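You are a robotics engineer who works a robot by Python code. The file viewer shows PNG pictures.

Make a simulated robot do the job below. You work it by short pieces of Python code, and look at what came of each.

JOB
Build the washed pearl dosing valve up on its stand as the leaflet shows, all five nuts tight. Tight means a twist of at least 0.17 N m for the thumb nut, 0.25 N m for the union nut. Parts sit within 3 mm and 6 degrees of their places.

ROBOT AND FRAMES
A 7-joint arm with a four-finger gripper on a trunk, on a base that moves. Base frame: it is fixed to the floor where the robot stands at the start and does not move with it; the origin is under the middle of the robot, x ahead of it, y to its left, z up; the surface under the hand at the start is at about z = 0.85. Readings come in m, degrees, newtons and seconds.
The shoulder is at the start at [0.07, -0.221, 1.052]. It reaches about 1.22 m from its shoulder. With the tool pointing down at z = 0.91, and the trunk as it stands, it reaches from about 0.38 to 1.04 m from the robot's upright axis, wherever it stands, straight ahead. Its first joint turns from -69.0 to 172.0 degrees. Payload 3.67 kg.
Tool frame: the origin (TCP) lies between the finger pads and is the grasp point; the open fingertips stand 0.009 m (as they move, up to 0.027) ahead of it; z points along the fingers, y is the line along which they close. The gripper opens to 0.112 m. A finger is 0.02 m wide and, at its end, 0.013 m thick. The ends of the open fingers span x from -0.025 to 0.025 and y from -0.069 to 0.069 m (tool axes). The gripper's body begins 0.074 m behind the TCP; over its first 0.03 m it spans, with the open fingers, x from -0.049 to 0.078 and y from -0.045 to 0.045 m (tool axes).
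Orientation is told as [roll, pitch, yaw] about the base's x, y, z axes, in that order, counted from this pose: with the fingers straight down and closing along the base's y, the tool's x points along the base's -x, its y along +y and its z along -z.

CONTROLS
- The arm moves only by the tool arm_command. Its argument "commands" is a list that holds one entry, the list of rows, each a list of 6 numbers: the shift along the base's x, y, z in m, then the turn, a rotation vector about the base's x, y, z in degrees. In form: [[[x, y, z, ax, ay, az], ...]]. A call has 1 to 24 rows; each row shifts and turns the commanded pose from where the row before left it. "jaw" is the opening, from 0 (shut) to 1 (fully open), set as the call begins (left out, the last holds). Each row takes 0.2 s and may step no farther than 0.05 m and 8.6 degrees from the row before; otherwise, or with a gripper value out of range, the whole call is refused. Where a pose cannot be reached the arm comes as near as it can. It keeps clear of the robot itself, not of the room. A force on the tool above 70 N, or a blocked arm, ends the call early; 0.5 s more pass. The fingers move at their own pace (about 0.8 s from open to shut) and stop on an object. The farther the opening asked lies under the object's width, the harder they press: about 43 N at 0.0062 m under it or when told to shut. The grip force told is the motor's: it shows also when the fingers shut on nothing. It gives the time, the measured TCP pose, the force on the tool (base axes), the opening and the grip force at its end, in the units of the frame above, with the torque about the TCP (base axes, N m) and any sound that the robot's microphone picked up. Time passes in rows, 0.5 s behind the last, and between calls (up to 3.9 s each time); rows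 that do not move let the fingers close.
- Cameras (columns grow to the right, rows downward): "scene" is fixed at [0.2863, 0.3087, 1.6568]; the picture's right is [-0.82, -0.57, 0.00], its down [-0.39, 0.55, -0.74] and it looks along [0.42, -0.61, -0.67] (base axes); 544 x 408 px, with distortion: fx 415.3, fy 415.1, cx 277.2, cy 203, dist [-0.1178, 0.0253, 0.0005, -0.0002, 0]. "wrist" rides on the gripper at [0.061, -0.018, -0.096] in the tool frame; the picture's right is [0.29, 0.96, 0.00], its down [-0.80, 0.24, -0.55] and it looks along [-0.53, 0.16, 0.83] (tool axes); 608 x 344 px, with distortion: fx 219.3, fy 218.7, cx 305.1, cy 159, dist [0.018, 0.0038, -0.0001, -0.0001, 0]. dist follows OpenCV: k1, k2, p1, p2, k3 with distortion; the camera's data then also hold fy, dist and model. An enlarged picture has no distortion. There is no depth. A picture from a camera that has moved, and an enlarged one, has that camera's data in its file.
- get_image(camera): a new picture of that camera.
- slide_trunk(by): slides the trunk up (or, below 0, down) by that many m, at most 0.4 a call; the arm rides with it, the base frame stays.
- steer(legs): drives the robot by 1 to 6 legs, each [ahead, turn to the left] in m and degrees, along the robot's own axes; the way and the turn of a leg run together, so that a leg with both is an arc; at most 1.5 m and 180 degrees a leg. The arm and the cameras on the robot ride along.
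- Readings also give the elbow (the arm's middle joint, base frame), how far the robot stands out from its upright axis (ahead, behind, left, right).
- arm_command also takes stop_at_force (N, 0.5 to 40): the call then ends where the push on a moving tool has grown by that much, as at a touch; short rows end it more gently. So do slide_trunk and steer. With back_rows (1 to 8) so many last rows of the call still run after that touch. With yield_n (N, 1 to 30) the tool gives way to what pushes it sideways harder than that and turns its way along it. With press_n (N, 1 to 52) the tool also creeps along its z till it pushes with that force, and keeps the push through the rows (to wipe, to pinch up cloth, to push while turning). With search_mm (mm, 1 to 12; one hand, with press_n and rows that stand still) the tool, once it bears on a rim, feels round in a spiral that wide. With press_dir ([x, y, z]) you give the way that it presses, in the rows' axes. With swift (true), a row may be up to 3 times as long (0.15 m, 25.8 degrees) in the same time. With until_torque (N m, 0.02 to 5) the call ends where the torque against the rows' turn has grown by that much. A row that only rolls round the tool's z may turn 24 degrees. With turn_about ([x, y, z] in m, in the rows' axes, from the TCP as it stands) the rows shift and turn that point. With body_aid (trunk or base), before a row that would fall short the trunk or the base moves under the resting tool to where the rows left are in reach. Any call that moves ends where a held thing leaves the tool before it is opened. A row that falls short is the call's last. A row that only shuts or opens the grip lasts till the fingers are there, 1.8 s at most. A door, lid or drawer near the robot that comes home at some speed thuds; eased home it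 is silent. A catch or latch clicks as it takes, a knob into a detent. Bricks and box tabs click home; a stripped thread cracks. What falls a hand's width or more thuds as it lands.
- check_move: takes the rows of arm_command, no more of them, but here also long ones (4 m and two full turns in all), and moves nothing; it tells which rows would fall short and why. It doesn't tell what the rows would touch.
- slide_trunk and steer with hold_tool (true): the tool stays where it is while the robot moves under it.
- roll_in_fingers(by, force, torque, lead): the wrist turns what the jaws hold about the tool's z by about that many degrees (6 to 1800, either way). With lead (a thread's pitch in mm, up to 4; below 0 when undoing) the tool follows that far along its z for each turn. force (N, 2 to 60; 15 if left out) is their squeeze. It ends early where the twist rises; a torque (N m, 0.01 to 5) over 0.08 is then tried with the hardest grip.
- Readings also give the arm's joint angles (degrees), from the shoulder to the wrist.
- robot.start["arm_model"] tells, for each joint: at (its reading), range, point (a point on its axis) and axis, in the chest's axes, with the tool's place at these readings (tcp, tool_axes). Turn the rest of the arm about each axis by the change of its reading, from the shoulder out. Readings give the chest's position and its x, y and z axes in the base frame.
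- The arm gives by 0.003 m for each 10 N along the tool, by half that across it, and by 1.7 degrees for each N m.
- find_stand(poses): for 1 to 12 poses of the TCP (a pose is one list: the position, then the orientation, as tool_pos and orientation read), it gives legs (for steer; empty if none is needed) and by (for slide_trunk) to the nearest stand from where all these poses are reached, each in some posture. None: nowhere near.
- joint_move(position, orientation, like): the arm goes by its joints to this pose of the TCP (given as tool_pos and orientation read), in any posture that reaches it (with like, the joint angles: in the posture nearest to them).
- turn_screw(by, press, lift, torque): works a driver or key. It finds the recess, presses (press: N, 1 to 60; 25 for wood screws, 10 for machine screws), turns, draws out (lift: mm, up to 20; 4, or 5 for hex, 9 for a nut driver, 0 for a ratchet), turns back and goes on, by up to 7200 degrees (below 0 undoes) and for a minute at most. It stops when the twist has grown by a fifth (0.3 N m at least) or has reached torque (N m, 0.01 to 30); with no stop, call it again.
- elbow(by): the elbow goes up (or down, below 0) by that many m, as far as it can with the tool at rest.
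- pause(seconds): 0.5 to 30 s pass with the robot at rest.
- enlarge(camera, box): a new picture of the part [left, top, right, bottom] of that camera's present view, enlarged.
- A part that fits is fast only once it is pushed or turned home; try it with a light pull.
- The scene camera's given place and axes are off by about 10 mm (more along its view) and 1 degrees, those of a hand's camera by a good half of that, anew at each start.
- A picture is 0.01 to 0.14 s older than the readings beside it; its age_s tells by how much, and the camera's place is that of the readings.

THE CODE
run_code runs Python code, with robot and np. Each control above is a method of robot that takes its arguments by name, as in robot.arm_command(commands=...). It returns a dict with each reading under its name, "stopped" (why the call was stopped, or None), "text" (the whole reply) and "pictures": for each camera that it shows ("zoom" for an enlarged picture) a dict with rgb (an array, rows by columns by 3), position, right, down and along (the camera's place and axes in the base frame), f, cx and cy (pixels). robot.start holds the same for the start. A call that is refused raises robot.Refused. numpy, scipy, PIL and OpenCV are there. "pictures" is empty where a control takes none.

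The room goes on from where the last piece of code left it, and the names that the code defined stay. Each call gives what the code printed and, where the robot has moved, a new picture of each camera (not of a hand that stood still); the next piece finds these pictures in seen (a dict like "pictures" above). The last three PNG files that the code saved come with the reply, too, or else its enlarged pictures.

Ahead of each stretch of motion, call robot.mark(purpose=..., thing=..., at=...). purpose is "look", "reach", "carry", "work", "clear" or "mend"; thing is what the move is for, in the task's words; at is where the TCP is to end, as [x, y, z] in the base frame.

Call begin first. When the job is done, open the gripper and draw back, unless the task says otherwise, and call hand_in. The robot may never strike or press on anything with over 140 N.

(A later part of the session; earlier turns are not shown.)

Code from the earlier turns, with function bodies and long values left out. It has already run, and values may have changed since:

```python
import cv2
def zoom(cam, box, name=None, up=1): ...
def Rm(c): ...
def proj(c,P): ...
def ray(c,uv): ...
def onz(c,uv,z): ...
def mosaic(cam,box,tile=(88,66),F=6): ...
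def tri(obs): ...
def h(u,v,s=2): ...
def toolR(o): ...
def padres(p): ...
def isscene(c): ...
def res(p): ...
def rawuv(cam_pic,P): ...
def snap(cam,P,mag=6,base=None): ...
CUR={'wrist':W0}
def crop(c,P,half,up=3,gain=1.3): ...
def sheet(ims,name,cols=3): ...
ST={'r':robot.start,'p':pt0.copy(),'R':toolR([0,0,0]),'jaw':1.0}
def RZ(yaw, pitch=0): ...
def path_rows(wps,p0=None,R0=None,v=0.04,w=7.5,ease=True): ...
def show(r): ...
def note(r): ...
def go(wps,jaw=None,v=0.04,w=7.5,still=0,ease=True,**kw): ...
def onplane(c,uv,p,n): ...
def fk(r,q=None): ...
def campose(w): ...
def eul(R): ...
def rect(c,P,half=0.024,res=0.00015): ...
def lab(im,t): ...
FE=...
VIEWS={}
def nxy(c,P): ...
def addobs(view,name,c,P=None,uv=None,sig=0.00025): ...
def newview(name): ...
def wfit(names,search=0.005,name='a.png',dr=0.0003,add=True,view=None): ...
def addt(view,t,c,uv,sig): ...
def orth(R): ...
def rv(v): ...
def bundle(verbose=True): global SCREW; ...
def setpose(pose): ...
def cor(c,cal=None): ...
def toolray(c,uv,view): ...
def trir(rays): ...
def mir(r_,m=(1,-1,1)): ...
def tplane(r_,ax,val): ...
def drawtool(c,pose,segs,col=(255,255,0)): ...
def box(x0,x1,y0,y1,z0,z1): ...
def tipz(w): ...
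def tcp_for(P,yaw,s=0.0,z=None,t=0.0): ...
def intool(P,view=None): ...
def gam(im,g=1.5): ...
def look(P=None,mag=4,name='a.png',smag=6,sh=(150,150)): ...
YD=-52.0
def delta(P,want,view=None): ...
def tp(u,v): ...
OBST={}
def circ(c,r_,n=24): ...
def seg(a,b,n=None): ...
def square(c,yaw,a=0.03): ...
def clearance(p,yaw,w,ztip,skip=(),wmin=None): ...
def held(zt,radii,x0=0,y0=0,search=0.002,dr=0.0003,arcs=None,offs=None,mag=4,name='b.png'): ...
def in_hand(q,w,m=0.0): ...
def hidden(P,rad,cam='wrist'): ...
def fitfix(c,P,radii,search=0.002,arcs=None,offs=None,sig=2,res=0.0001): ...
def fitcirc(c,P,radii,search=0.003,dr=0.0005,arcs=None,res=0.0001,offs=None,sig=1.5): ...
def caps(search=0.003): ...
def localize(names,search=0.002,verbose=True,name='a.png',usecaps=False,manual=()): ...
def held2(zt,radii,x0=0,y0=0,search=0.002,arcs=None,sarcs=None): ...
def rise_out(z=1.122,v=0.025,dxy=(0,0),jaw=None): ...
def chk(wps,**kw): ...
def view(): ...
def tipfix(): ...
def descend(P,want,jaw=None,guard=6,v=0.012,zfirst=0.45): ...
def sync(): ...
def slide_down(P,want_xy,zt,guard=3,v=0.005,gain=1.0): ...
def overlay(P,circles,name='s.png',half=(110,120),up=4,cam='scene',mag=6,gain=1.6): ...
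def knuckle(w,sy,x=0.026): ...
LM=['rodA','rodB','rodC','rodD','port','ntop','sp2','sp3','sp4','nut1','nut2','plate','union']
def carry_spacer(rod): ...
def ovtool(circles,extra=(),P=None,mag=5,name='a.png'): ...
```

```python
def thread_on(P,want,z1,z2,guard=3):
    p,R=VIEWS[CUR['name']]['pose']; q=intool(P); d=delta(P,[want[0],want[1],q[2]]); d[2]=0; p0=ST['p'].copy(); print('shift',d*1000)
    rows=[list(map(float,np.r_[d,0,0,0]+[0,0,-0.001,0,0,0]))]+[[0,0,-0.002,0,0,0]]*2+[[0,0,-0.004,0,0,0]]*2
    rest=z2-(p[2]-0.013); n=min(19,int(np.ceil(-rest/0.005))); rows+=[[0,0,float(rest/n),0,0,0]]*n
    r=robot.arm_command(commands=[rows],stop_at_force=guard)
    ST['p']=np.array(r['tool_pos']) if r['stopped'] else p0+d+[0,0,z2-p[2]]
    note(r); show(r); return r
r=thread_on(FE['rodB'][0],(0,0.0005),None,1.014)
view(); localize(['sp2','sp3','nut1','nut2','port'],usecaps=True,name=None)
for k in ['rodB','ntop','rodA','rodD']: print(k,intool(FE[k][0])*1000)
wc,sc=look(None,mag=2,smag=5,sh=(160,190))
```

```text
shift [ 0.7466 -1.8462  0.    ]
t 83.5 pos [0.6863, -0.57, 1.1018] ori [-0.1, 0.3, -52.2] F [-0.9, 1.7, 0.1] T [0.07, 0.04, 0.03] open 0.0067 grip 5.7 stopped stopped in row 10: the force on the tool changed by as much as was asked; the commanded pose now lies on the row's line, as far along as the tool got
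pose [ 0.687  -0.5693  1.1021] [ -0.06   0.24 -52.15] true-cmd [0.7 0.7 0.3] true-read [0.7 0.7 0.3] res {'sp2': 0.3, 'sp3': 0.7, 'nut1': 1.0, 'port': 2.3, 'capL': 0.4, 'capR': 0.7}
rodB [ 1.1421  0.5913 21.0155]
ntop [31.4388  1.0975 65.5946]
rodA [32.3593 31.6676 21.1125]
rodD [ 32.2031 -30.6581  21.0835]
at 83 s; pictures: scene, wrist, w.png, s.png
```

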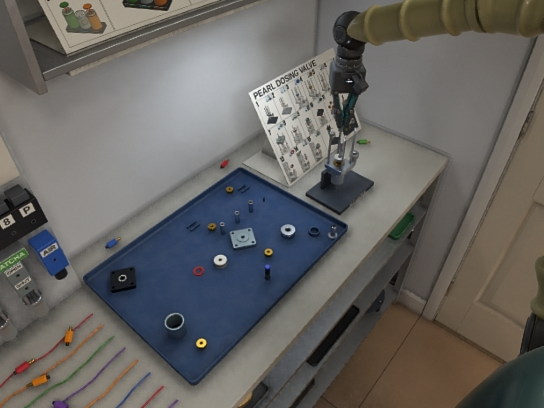

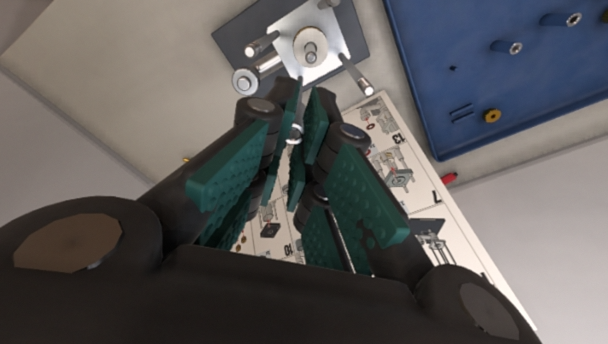

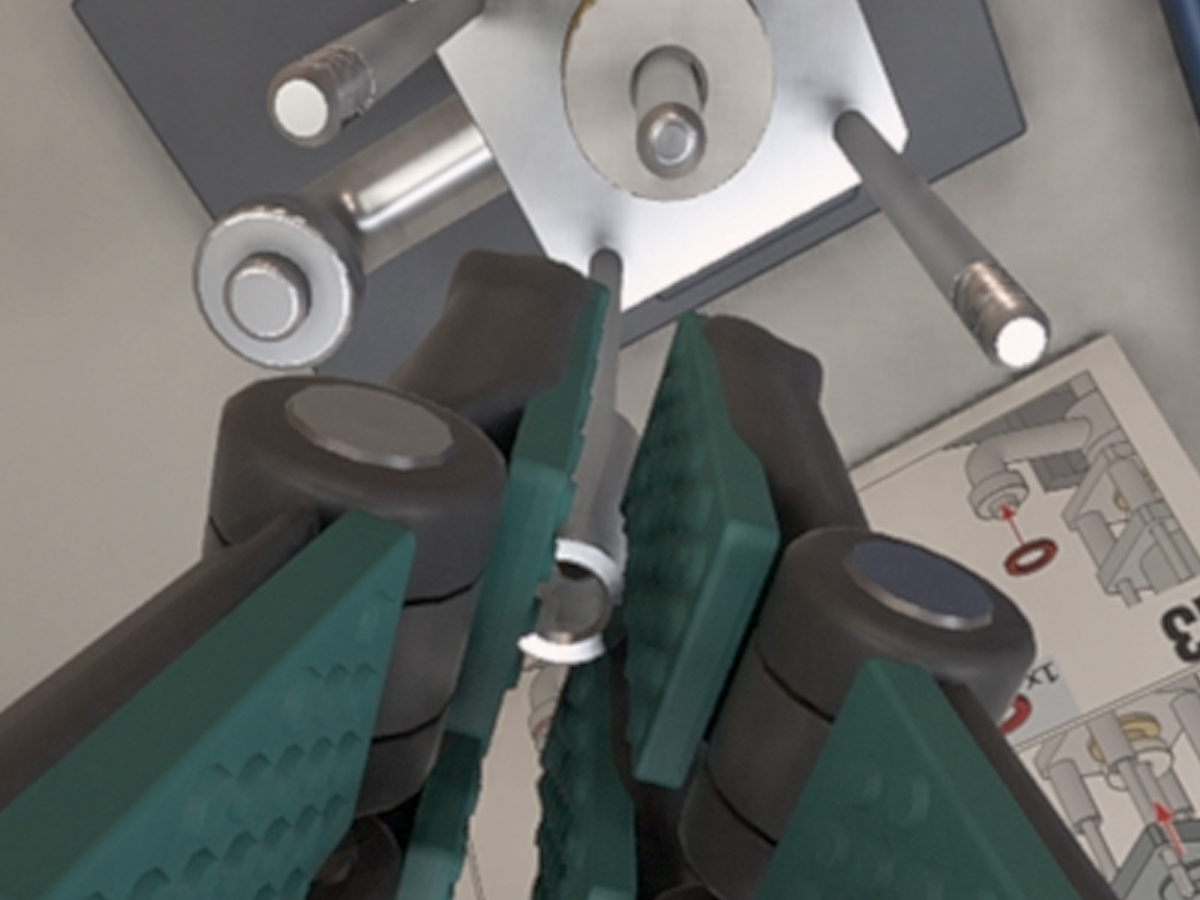

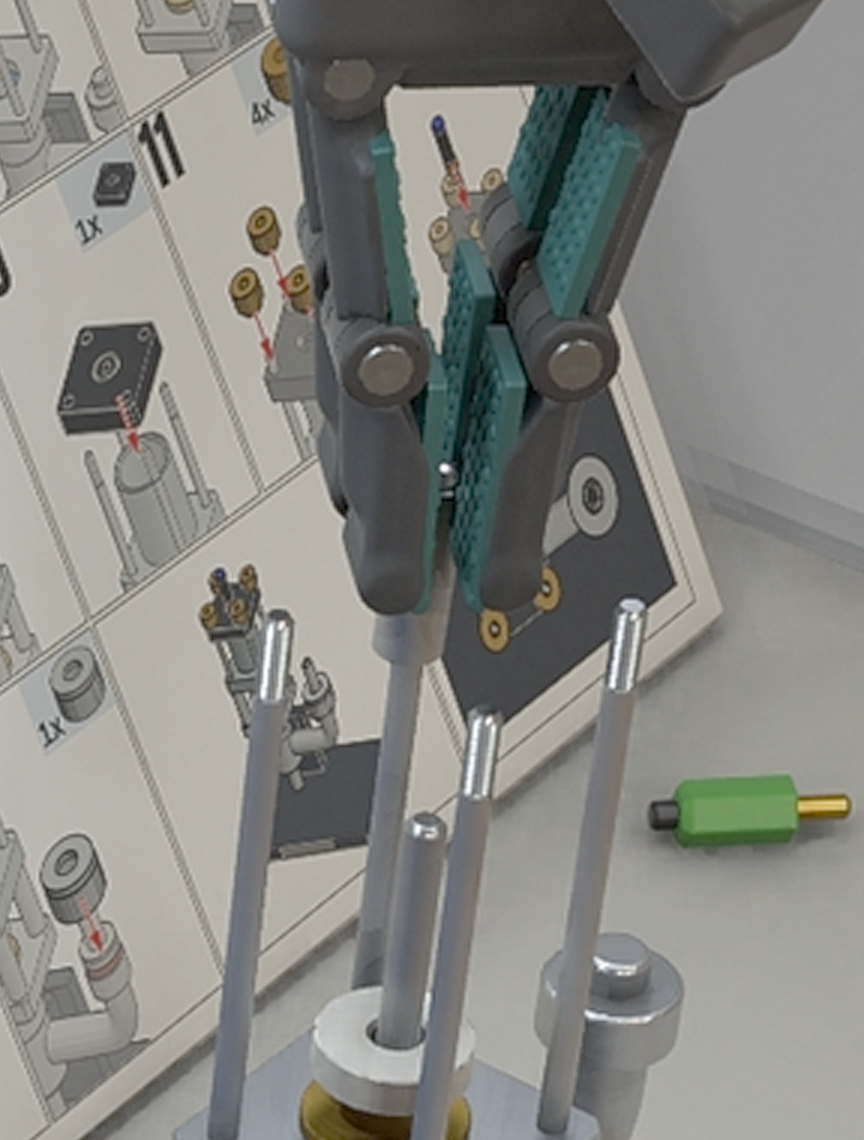

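```python
sync()
r=slide_down(FE['rodB'][0],(0,0.0002),1.014,guard=6,gain=0.8)
view(); localize(['sp2','sp3','nut1','nut2','port','rodA','rodD'],usecaps=True,name=None)
for k in ['rodB','ntop','rodA','rodD']: print(k,intool(FE[k][0])*1000)
wc,sc=look(None,mag=2,smag=5,sh=(160,190))
```

```text
shift [-0.3134  0.9135  0.    ]
t 87.5 pos [0.6863, -0.5672, 1.0175] ori [-0.1, 0.0, -52.1] F [0.3, -0.7, 5.1] T [-0.05, -0.01, 0.01] open 0.0067 grip 4.1 stopped None
pose [ 0.6869 -0.5673  1.017 ] [ -0.13  -0.07 -52.14] true-cmd [0.1 1.1 3. ] true-read [ 0.6 -0.1 -0.5] res {'sp2': 0.2, 'nut1': 0.3, 'rodA': 0.5, 'rodD': 17.0, 'capL': 1.5, 'capR': 1.0}
rodB [ -0.5225  -0.6714 -64.0027]
ntop [ 30.0138  -0.0987 -19.5882]
rodA [ 30.6875  30.4121 -64.1155]
rodD [ 30.5456 -31.9137 -64.0602]
at 88 s; pictures: scene, wrist, w.png, s.png
```

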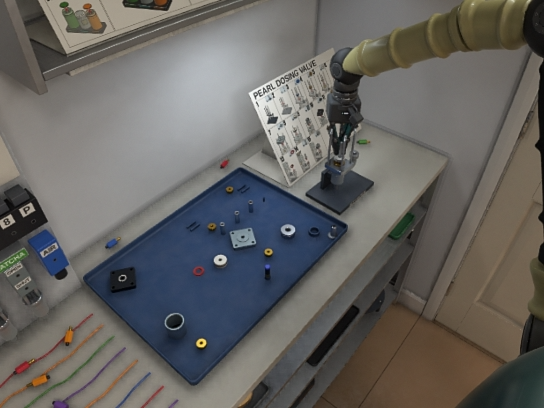

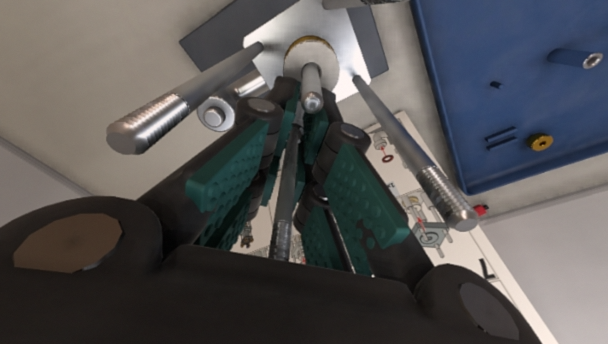

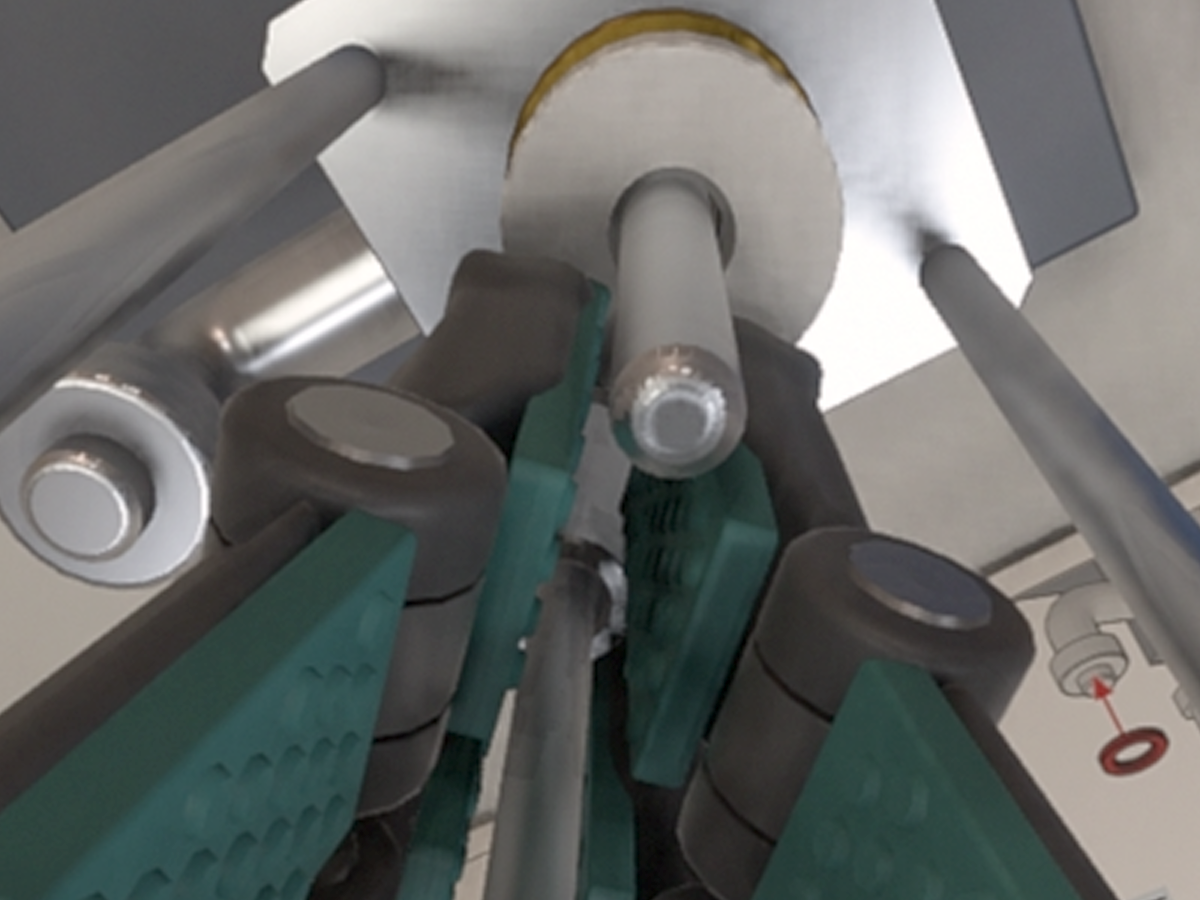

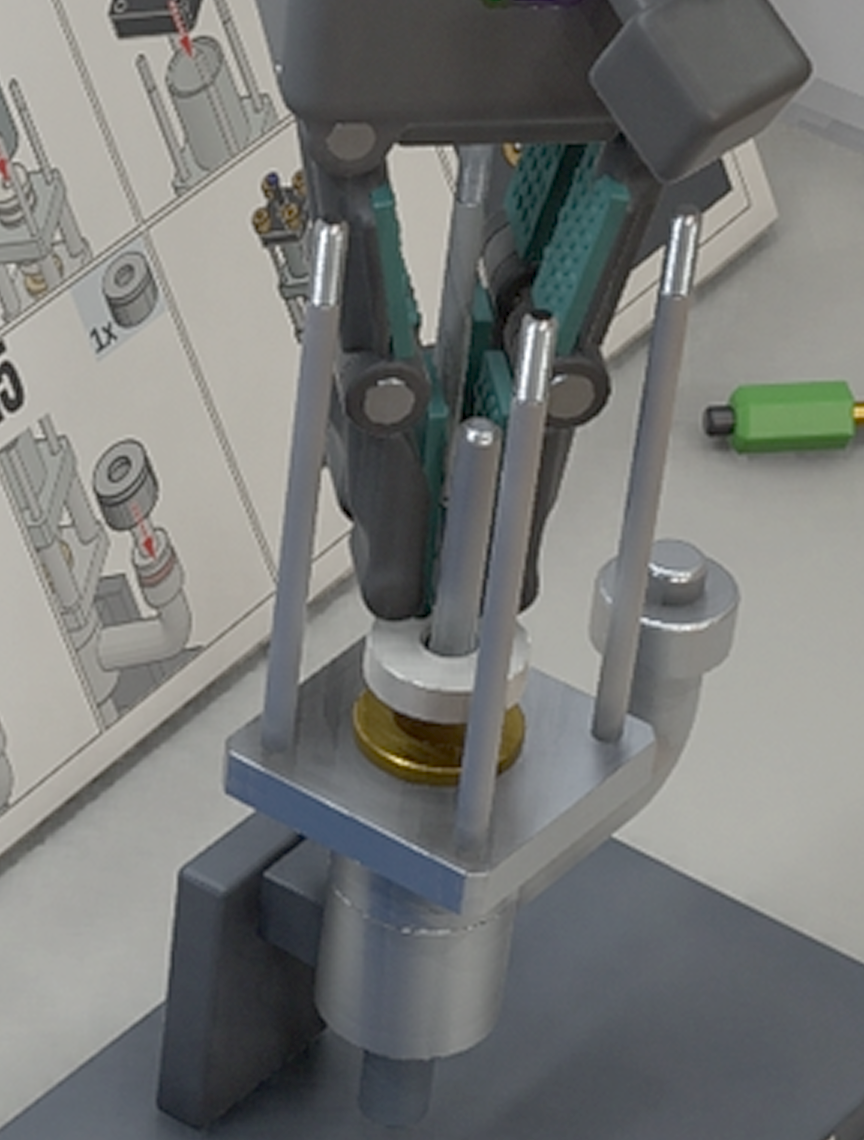

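```python
def release_rise(thing,jaw,z=1.122,P=None):
    robot.mark(purpose='clear',thing=thing,at=[float(ST['p'][0]),float(ST['p'][1]),z])
    p,R=VIEWS[CUR['name']]['pose']; d=np.zeros(3) if P is None else (np.array(P)-p)*0.6
    go([(ST['p'],None)],jaw=jaw)
    zc=ST['r']['tool_pos'][2]; p0=ST['p'].copy()
    r=go([(p0+[d[0],d[1],0.01],None),(p0+[d[0],d[1],z-zc],None)],v=0.025)
    ST['p']=np.array(r['tool_pos']); return r
def fetch_spacer(k):
    pb=FE[k][0].copy(); print(clearance(pb,YD,0.022,0.876,[k]))
    robot.mark(purpose='reach',thing='spacer',at=[float(pb[0]),float(pb[1]),0.904])
    p0=ST['p'].copy(); u=np.r_[(pb-p0)[:2],0]; L_=np.linalg.norm(u); u/=L_
    wps=[(p0+0.09*u+[0,0,0.003],None),(np.r_[pb[:2],1.03]-0.06*u,None),(np.r_[pb[:2],0.962]-0.008*u,None),([pb[0],pb[1],0.932],None)]
    assert chk(wps,v=0.04); go(wps,v=0.04,jaw=0.022,still=1)
    view(); localize([x for x in['sp2','sp3','sp4','union','nut1','nut2','plate','piston'] if x in OBST],search=0.003,usecaps=True,name=None)
    q=intool(FE[k][0]); print(q*1000); assert np.hypot(*q[:2])<0.005
    descend(FE[k][0],[0,0,0.0160],jaw=0.0185)
    r=go([(ST['p'],None)],jaw=0.0052,still=1)
    view(); H=held(0.015,[0.0062,0.0044],dr=0.0002,name=None)
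    assert r['gripper_force']>3 and r['opening']>0.006 and abs(H[0])<0.002
    del OBST[k]
    return H
release_rise('spacer',0.0125,P=FE['rodB'][0])
H=fetch_spacer('sp2')
r=carry_spacer('rodD')
zt=0.015+H[0]*2.0
ovtool([(0,0,0.0065,zt+0.0005),(0,0,0.0065,zt+0.035)],[(FE['rodD'][0],0.002)],name='b.png')
```

```text
t 88.9 pos [0.6867, -0.5685, 1.0166] ori [-0.1, 0.2, -52.0] F [-0.3, -0.2, 0.5] T [0.03, -0.02, 0.0] open 0.0119 grip 0.0 stopped None
t 90.6 pos [0.6868, -0.5679, 1.12] ori [-0.1, 0.1, -52.0] F [-0.3, -0.4, 1.1] T [0.0, 0.01, 0.0] open 0.0119 grip 0.0 stopped None
[(np.float64(13.0), 'sp3'), (np.float64(68.2), 'sp4'), (np.float64(193.1), 'tail')]
10 every row is in reach
t 93.1 pos [0.8255, -0.3426, 0.9283] ori [-0.1, 0.1, -52.0] F [1.0, -0.7, 0.2] T [0.0, -0.01, 0.02] open 0.0219 grip 0.0 stopped None
pose [ 0.8255 -0.3428  0.9284] [ -0.05   0.08 -52.03] true-cmd [-0.   0.9 -3.6] true-read [-0.  -0.2  0.1] res {'sp2': 0.6, 'sp3': 1.3, 'sp4': 0.6, 'nut2': 0.5, 'capL': 0.7, 'capR': 1.1}
[-0.7542 -0.4687 39.6032]
shift [  0.0567  -0.8697 -23.6038]
t 93.9 pos [0.8255, -0.3444, 0.907] ori [-0.1, 0.2, -52.0] F [-0.5, 0.4, 0.9] T [0.0, 0.01, -0.03] open 0.0179 grip 0.1 stopped None
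t 95.2 pos [0.8252, -0.3442, 0.9073] ori [-0.1, 0.2, -52.0] F [-0.6, 1.2, 0.7] T [-0.02, -0.02, 0.01] open 0.0061 grip 7.6 stopped None
held at [ 1.3503 -0.1483 15.    ] [5.9267 4.1047]
13 every row is in reach
t 98.4 pos [0.6434, -0.5647, 1.137] ori [0.0, 0.1, -52.0] F [1.1, -0.7, -0.8] T [-0.02, 0.0, 0.01] open 0.0061 grip 7.3 stopped None
pose [ 0.6434 -0.5645  1.1371] [  0.     0.03 -52.11] true-cmd [ 0.4 -1.9  0.1] true-read [-0.   0.2  0.1] res {'rodA': 0.4, 'rodC': 0.3, 'sp3': 0.5, 'sp4': 0.2, 'nut1': 0.3, 'nut2': 0.2, 'capL': 0.2, 'capR': 0.5}
rodD [ 1.6815  0.8492 55.9392]
at 98 s; pictures: scene, wrist, a.png, b.png
```

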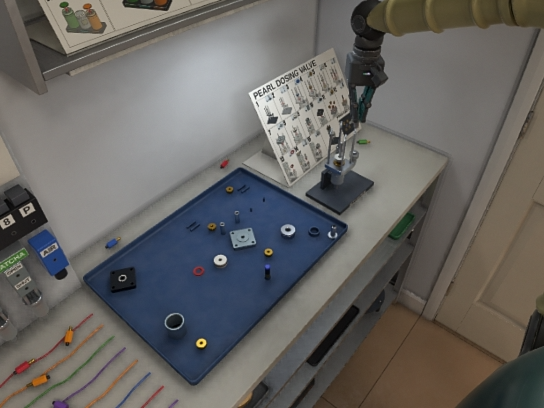

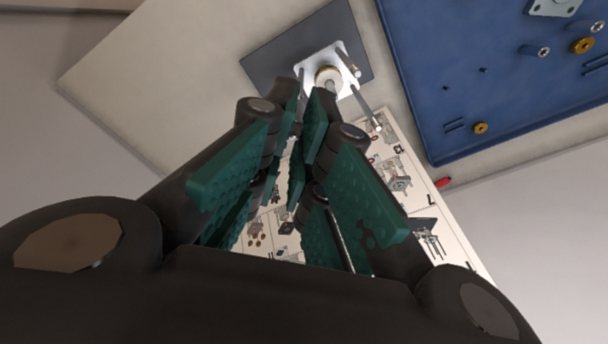

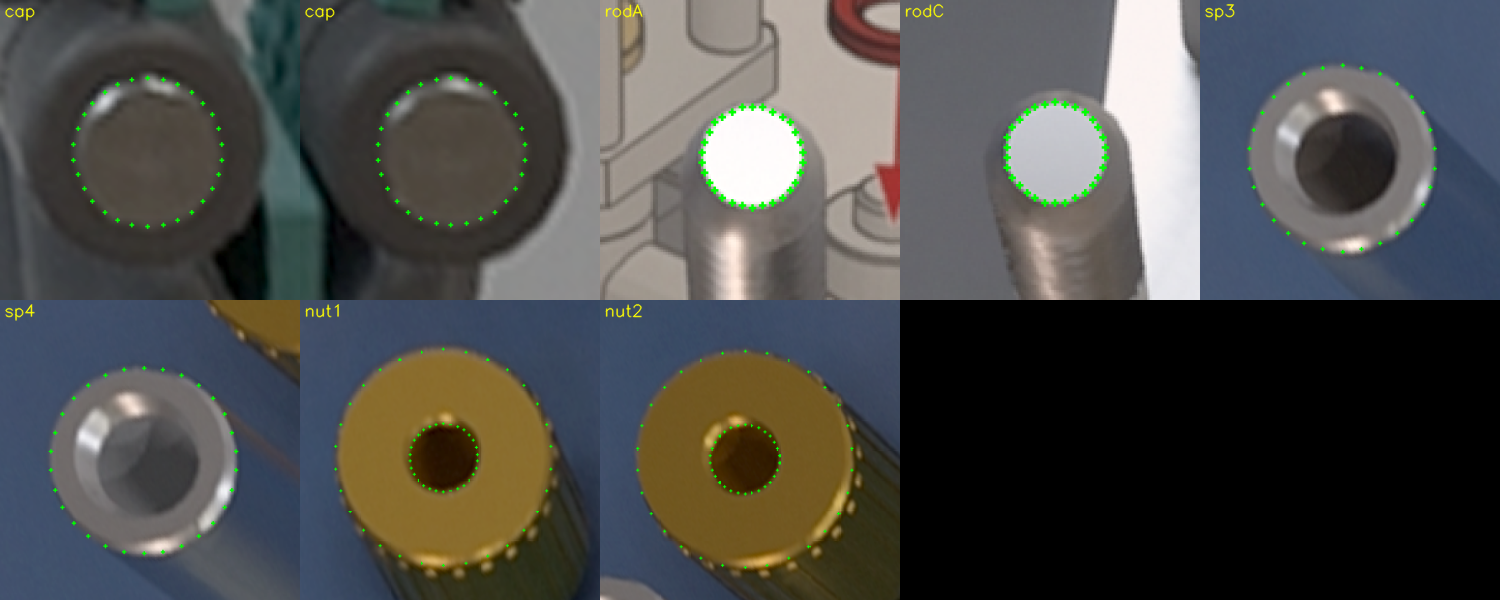

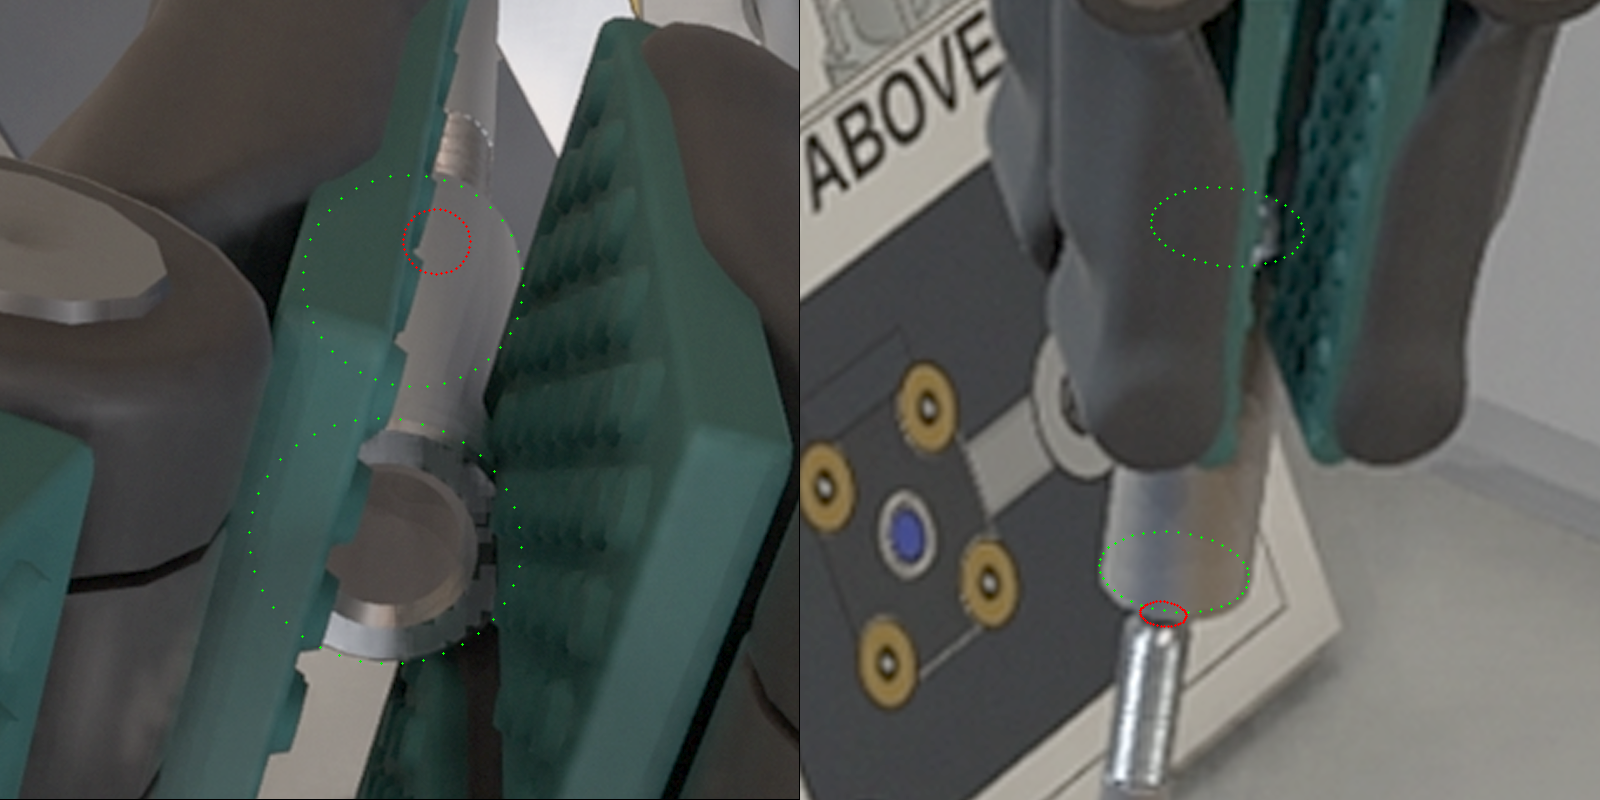

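```python
def thread_on(P,want,z2,guard=6,gain=0.8):
    p,R=VIEWS[CUR['name']]['pose']; q=intool(P); d=delta(P,[want[0],want[1],q[2]])*gain; d[2]=0; p0=ST['p'].copy(); print('shift',d*1000)
    rows=[list(map(float,np.r_[d,0,0,0]))]+[[0,0,-0.002,0,0,0]]*2+[[0,0,-0.004,0,0,0]]*2
    rest=z2-(p[2]-0.012); n=min(19,int(np.ceil(-rest/0.005))); rows+=[[0,0,float(rest/n),0,0,0]]*n
    r=robot.arm_command(commands=[rows],stop_at_force=guard)
    ST['p']=np.array(r['tool_pos']) if r['stopped'] else p0+d+[0,0,z2-p[2]]
    note(r); show(r); return r
r=thread_on(FE['rodD'][0],(0,0),1.018)
view(); localize(['sp3','sp4','nut1','nut2','rodA'],usecaps=True,name=None)
for k in ['rodD','ntop']: print(k,intool(FE[k][0])*1000)
wc,sc=look(None,mag=2,smag=5,sh=(160,190))
```

```text
shift [-0.2899  1.4788  0.    ]
t 104.4 pos [0.6435, -0.5617, 1.0207] ori [-0.1, 0.1, -52.0] F [0.0, -0.6, -1.3] T [-0.02, -0.02, 0.0] open 0.0058 grip 6.9 stopped stopped in row 24: the force on the tool changed by as much as was asked; the commanded pose now lies on the row's line, as far along as the tool got
pose [ 0.6434 -0.5622  1.0207] [ -0.02   0.04 -52.08] true-cmd [-0.1 -0.5  0. ] true-read [-0.1 -0.5  0. ] res {'nut1': 0.4, 'capL': 0.6, 'capR': 0.9}
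rodD [ -0.0487  -0.5762 -60.4255]
ntop [ -0.6993  31.1481 -15.8903]
at 104 s; pictures: scene, wrist, w.png, s.png
```

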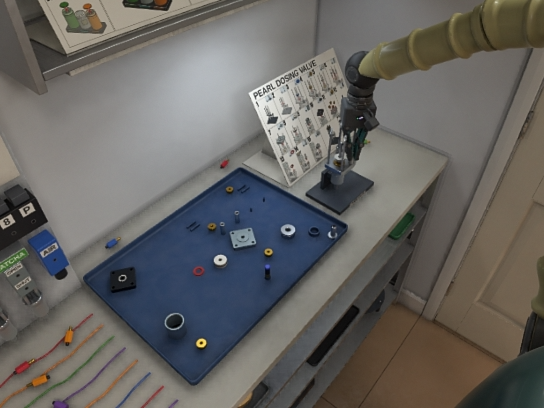

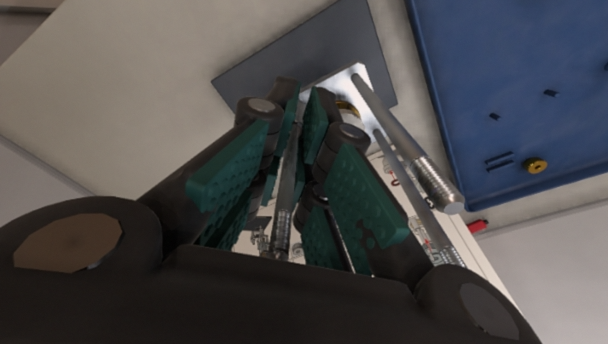

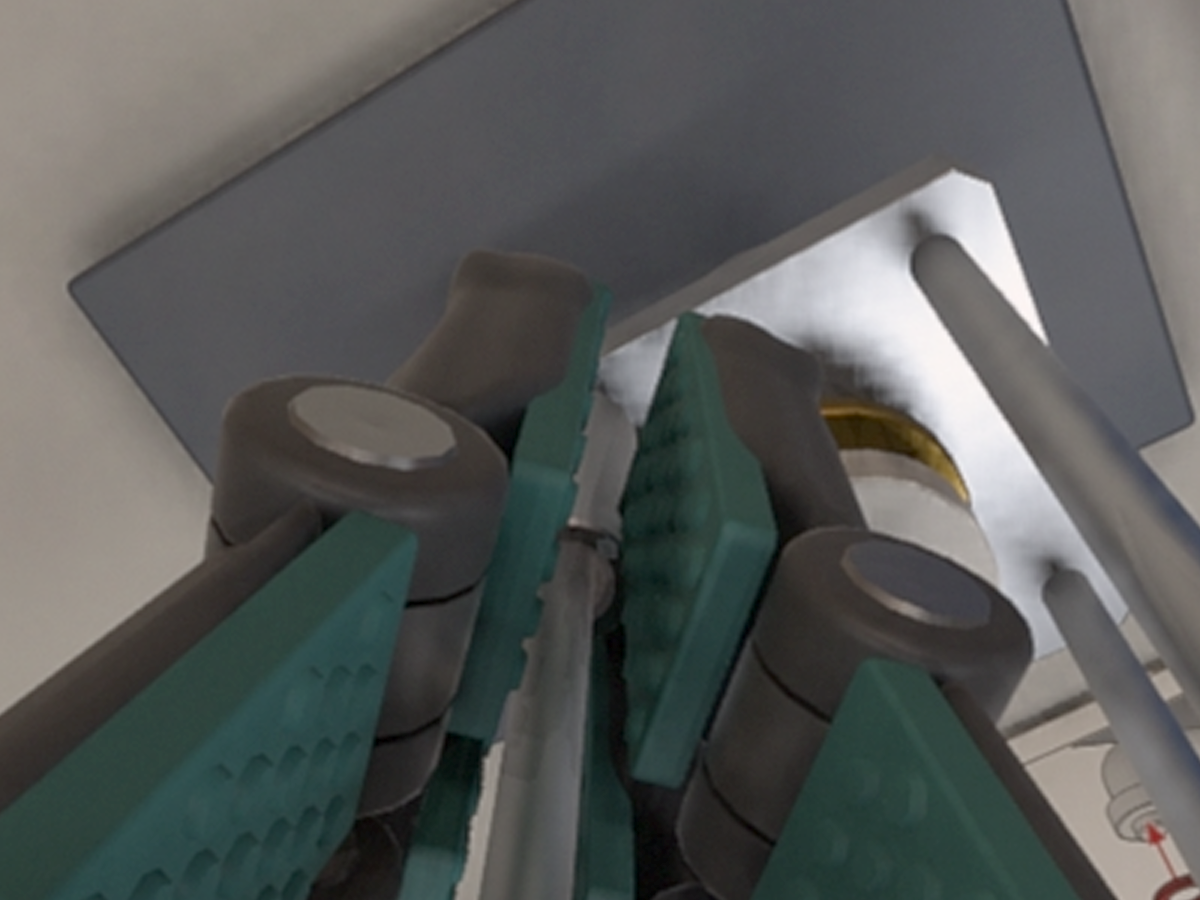

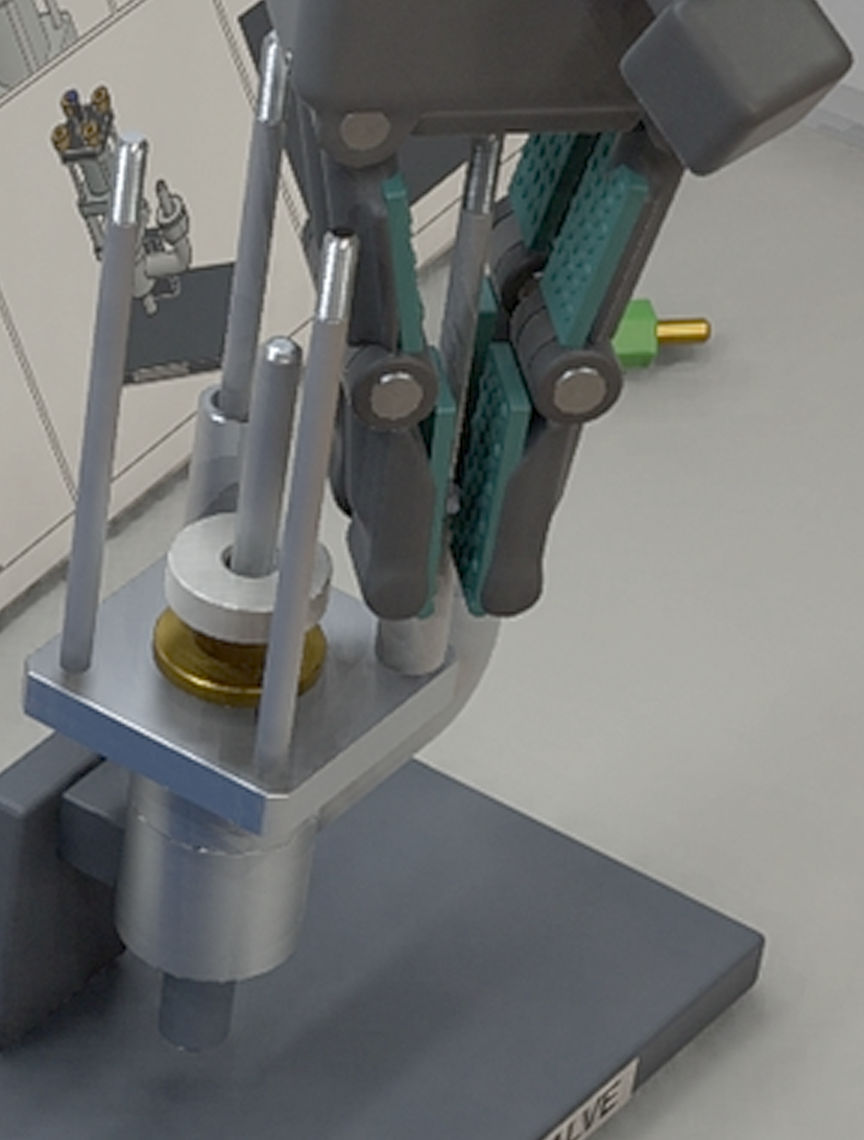

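```python
def fetch_spacer(k,lead=0.11):
    pb=FE[k][0].copy(); print(clearance(pb,YD,0.022,0.876,[k]))
    robot.mark(purpose='reach',thing='spacer',at=[float(pb[0]),float(pb[1]),0.904])
    p0=ST['p'].copy(); u=np.r_[(pb-p0)[:2],0]; L_=np.linalg.norm(u); u/=L_
    wps=[(p0+lead*u+[0,0,0.003],None),(np.r_[pb[:2],1.03]-0.06*u,None),(np.r_[pb[:2],0.962]-0.008*u,None),([pb[0],pb[1],0.932],None)]
    assert chk(wps,v=0.04); go(wps,v=0.04,jaw=0.022,still=1)
    view(); localize([x for x in['sp2','sp3','sp4','union','nut1','nut2','plate','piston'] if x in OBST],search=0.003,usecaps=True,name=None)
    q=intool(FE[k][0]); print(q*1000); assert np.hypot(*q[:2])<0.005
    descend(FE[k][0],[0,0,0.0150],jaw=0.0185)
    r=go([(ST['p'],None)],jaw=0.0054,still=1)
    view(); H=held(0.015,[0.0062,0.0044],dr=0.0002,name=None)
    assert r['gripper_force']>3 and r['opening']>0.0055 and abs(H[0])<0.002
    del OBST[k]
    return H
release_rise('spacer',0.012,P=FE['rodD'][0])
H=fetch_spacer('sp3')
r=carry_spacer('rodA')
zt=0.015+H[0]*2.0; print(zt)
ovtool([(0,0,0.0065,zt+0.0005),(0,0,0.0065,zt+0.035)],[(FE['rodA'][0],0.002)],name='b.png')
```

```text
t 104.9 pos [0.6427, -0.5615, 1.0208] ori [-0.1, 0.1, -52.0] F [0.3, 0.0, -0.4] T [0.0, 0.02, -0.01] open 0.0118 grip 0.0 stopped None
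t 106.6 pos [0.6422, -0.5622, 1.121] ori [-0.1, 0.1, -52.0] F [0.3, 0.1, 0.4] T [0.01, 0.04, 0.01] open 0.0118 grip 0.0 stopped None
[(np.float64(13.3), 'sp4'), (np.float64(165.3), 'pin'), (np.float64(217.4), 'tail')]
12 every row is in reach
t 109.5 pos [0.8301, -0.2891, 0.9323] ori [-0.1, 0.1, -52.0] F [0.3, 0.2, 0.2] T [-0.01, 0.01, -0.02] open 0.022 grip 0.1 stopped None
pose [ 0.8303 -0.289   0.9318] [ -0.05   0.07 -52.04] true-cmd [ 0.6 -0.  -0.2] true-read [ 0.2  0.1 -0.5] res {'sp3': 0.5, 'sp4': 0.2, 'nut1': 0.2, 'nut2': 0.9, 'capL': 0.6, 'capR': 0.8}
[ 0.3192 -0.4066 42.9696]
shift [ -0.5555   0.0125 -27.9689]
t 110.6 pos [0.8291, -0.289, 0.9038] ori [-0.1, 0.2, -52.0] F [-0.2, 0.2, -0.1] T [-0.02, 0.0, -0.02] open 0.0178 grip 0.0 stopped None
t 111.6 pos [0.8315, -0.2895, 0.9054] ori [-0.1, 0.2, -52.0] F [0.5, 0.1, -0.1] T [-0.01, 0.02, 0.04] open 0.0068 grip 28.9 stopped None
held at [ 0.6052 -0.1451 15.    ] [6.0602 4.3298]
13 every row is in reach
t 114.8 pos [0.6906, -0.5234, 1.1363] ori [0.0, 0.2, -52.0] F [0.0, 0.4, -0.1] T [0.0, -0.01, -0.03] open 0.0068 grip 29.0 stopped None
pose [ 0.6893 -0.5224  1.1352] [  0.03   0.12 -52.13] true-cmd [-2.8  1.9 -1.8] true-read [-1.3  1.  -1.1] res {'rodC': 0.5, 'rodD': 0.6, 'port': 2.1, 'ntop': 0.8, 'sp4': 0.1, 'nut1': 0.4, 'nut2': 0.1, 'capL': 1.1, 'capR': 1.8}
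rodA [-3.2892  1.0374 54.142 ]
0.01621032764433356
at 115 s; pictures: scene, wrist, a.png, b.png
```

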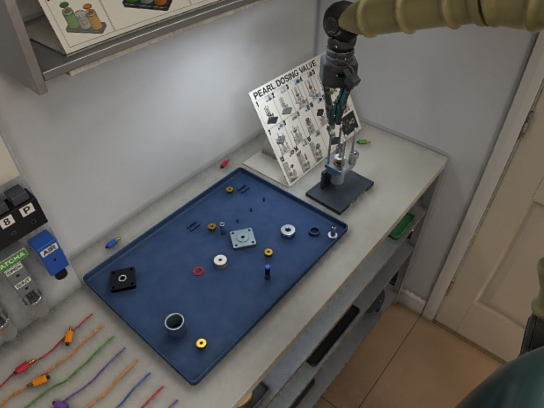

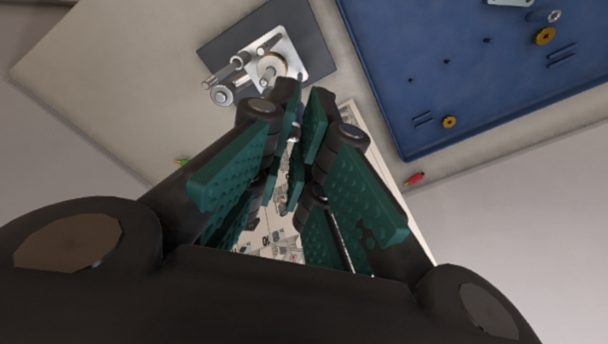

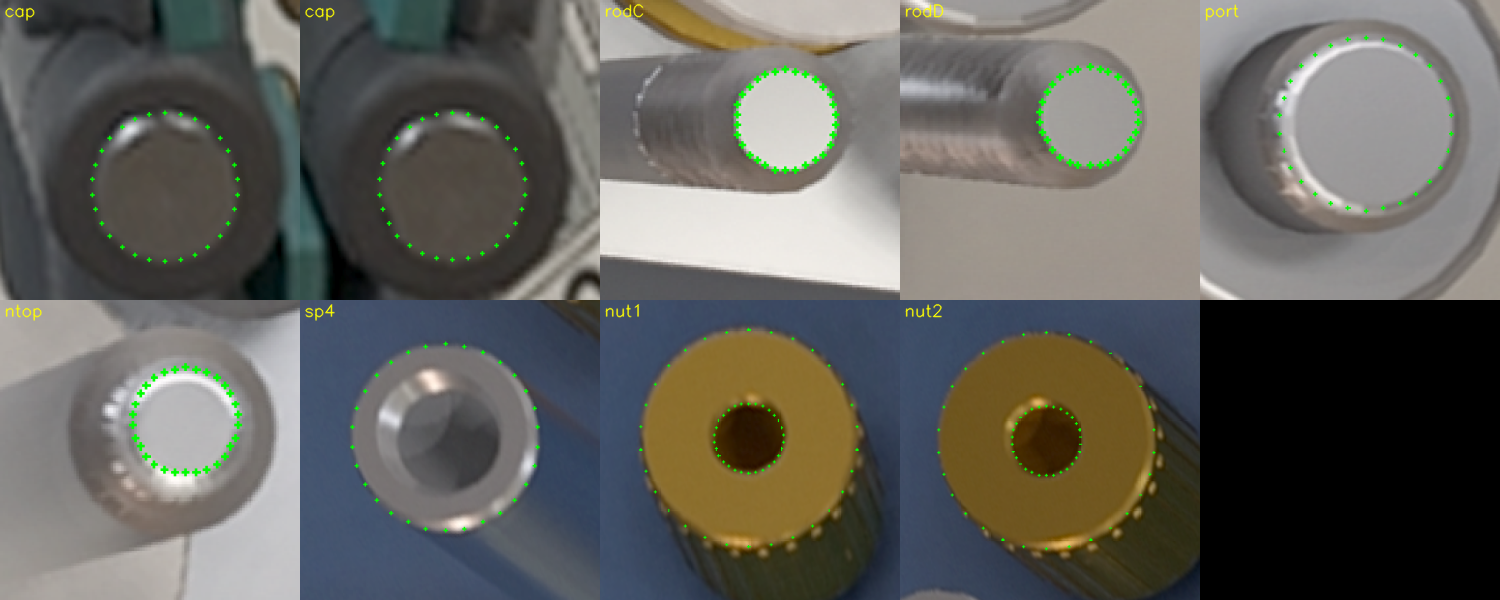

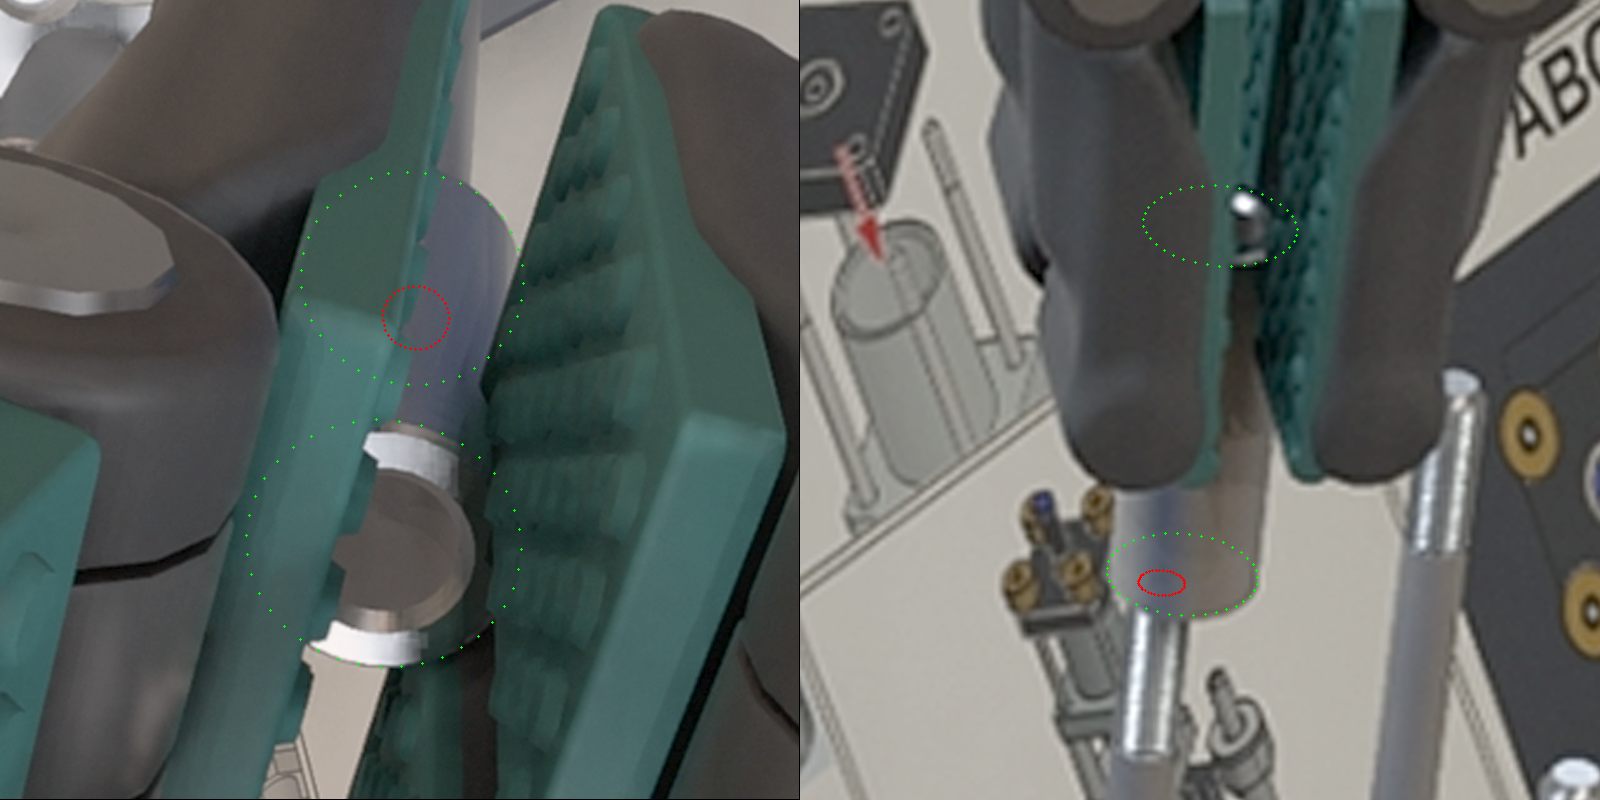

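```python
def thread_on(P,want,z2,guard=6,gain=0.85):
    p,R=VIEWS[CUR['name']]['pose']; q=intool(P); d=delta(P,[want[0],want[1],q[2]])*gain; d[2]=0; p0=p.copy(); print('shift',d*1000)
    rows=[list(map(float,np.r_[d,0,0,0]))]+[[0,0,-0.001,0,0,0]]+[[0,0,-0.003,0,0,0]]+[[0,0,-0.004,0,0,0]]*2
    rest=z2-(p[2]-0.012); n=min(19,int(np.ceil(-rest/0.005))); rows+=[[0,0,float(rest/n),0,0,0]]*n
    r=robot.arm_command(commands=[rows],stop_at_force=guard)
    ST['p']=np.array(r['tool_pos']) if r['stopped'] else p0+d+[0,0,z2-p[2]]
    note(r); show(r); return r
def descend(P,want,jaw=None,v=0.012,zfirst=0.45):
    sync(); d=delta(P,want); p0=ST['p'].copy(); print('shift',d*1000)
    return go([(p0+[d[0],d[1],d[2]*zfirst],None),(p0+d,None)],v=v,jaw=jaw)
r=thread_on(FE['rodA'][0],(0,0),1.016,gain=0.92)
view(); localize(['sp4','nut1','nut2','rodC','port'],usecaps=True,name=None)
for k in ['rodA','ntop']: print(k,intool(FE[k][0])*1000)
wc,sc=look(None,mag=2,smag=5,sh=(160,190))
```

```text
shift [ 2.611  -1.8029  0.    ]
t 116.3 pos [0.6933, -0.5253, 1.1312] ori [-0.1, 0.3, -52.0] F [-1.6, 1.0, 1.9] T [-0.02, 0.07, 0.02] open 0.0068 grip 28.8 stopped stopped in row 5: the force on the tool changed by as much as was asked; the commanded pose now lies on the row's line, as far along as the tool got
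pose [ 0.6934 -0.5249  1.1315] [ -0.03   0.18 -52.15] true-cmd [0.1 0.4 0.3] true-read [0.1 0.4 0.3] res {'sp4': 0.1, 'nut1': 0.5, 'nut2': 0.1, 'rodC': 0.5, 'port': 2.0, 'capL': 1.2, 'capR': 1.4}
rodA [ 1.1336 -0.5994 50.4754]
ntop [  0.2616 -31.1877  94.9461]
at 116 s; pictures: scene, wrist, w.png, s.png
```

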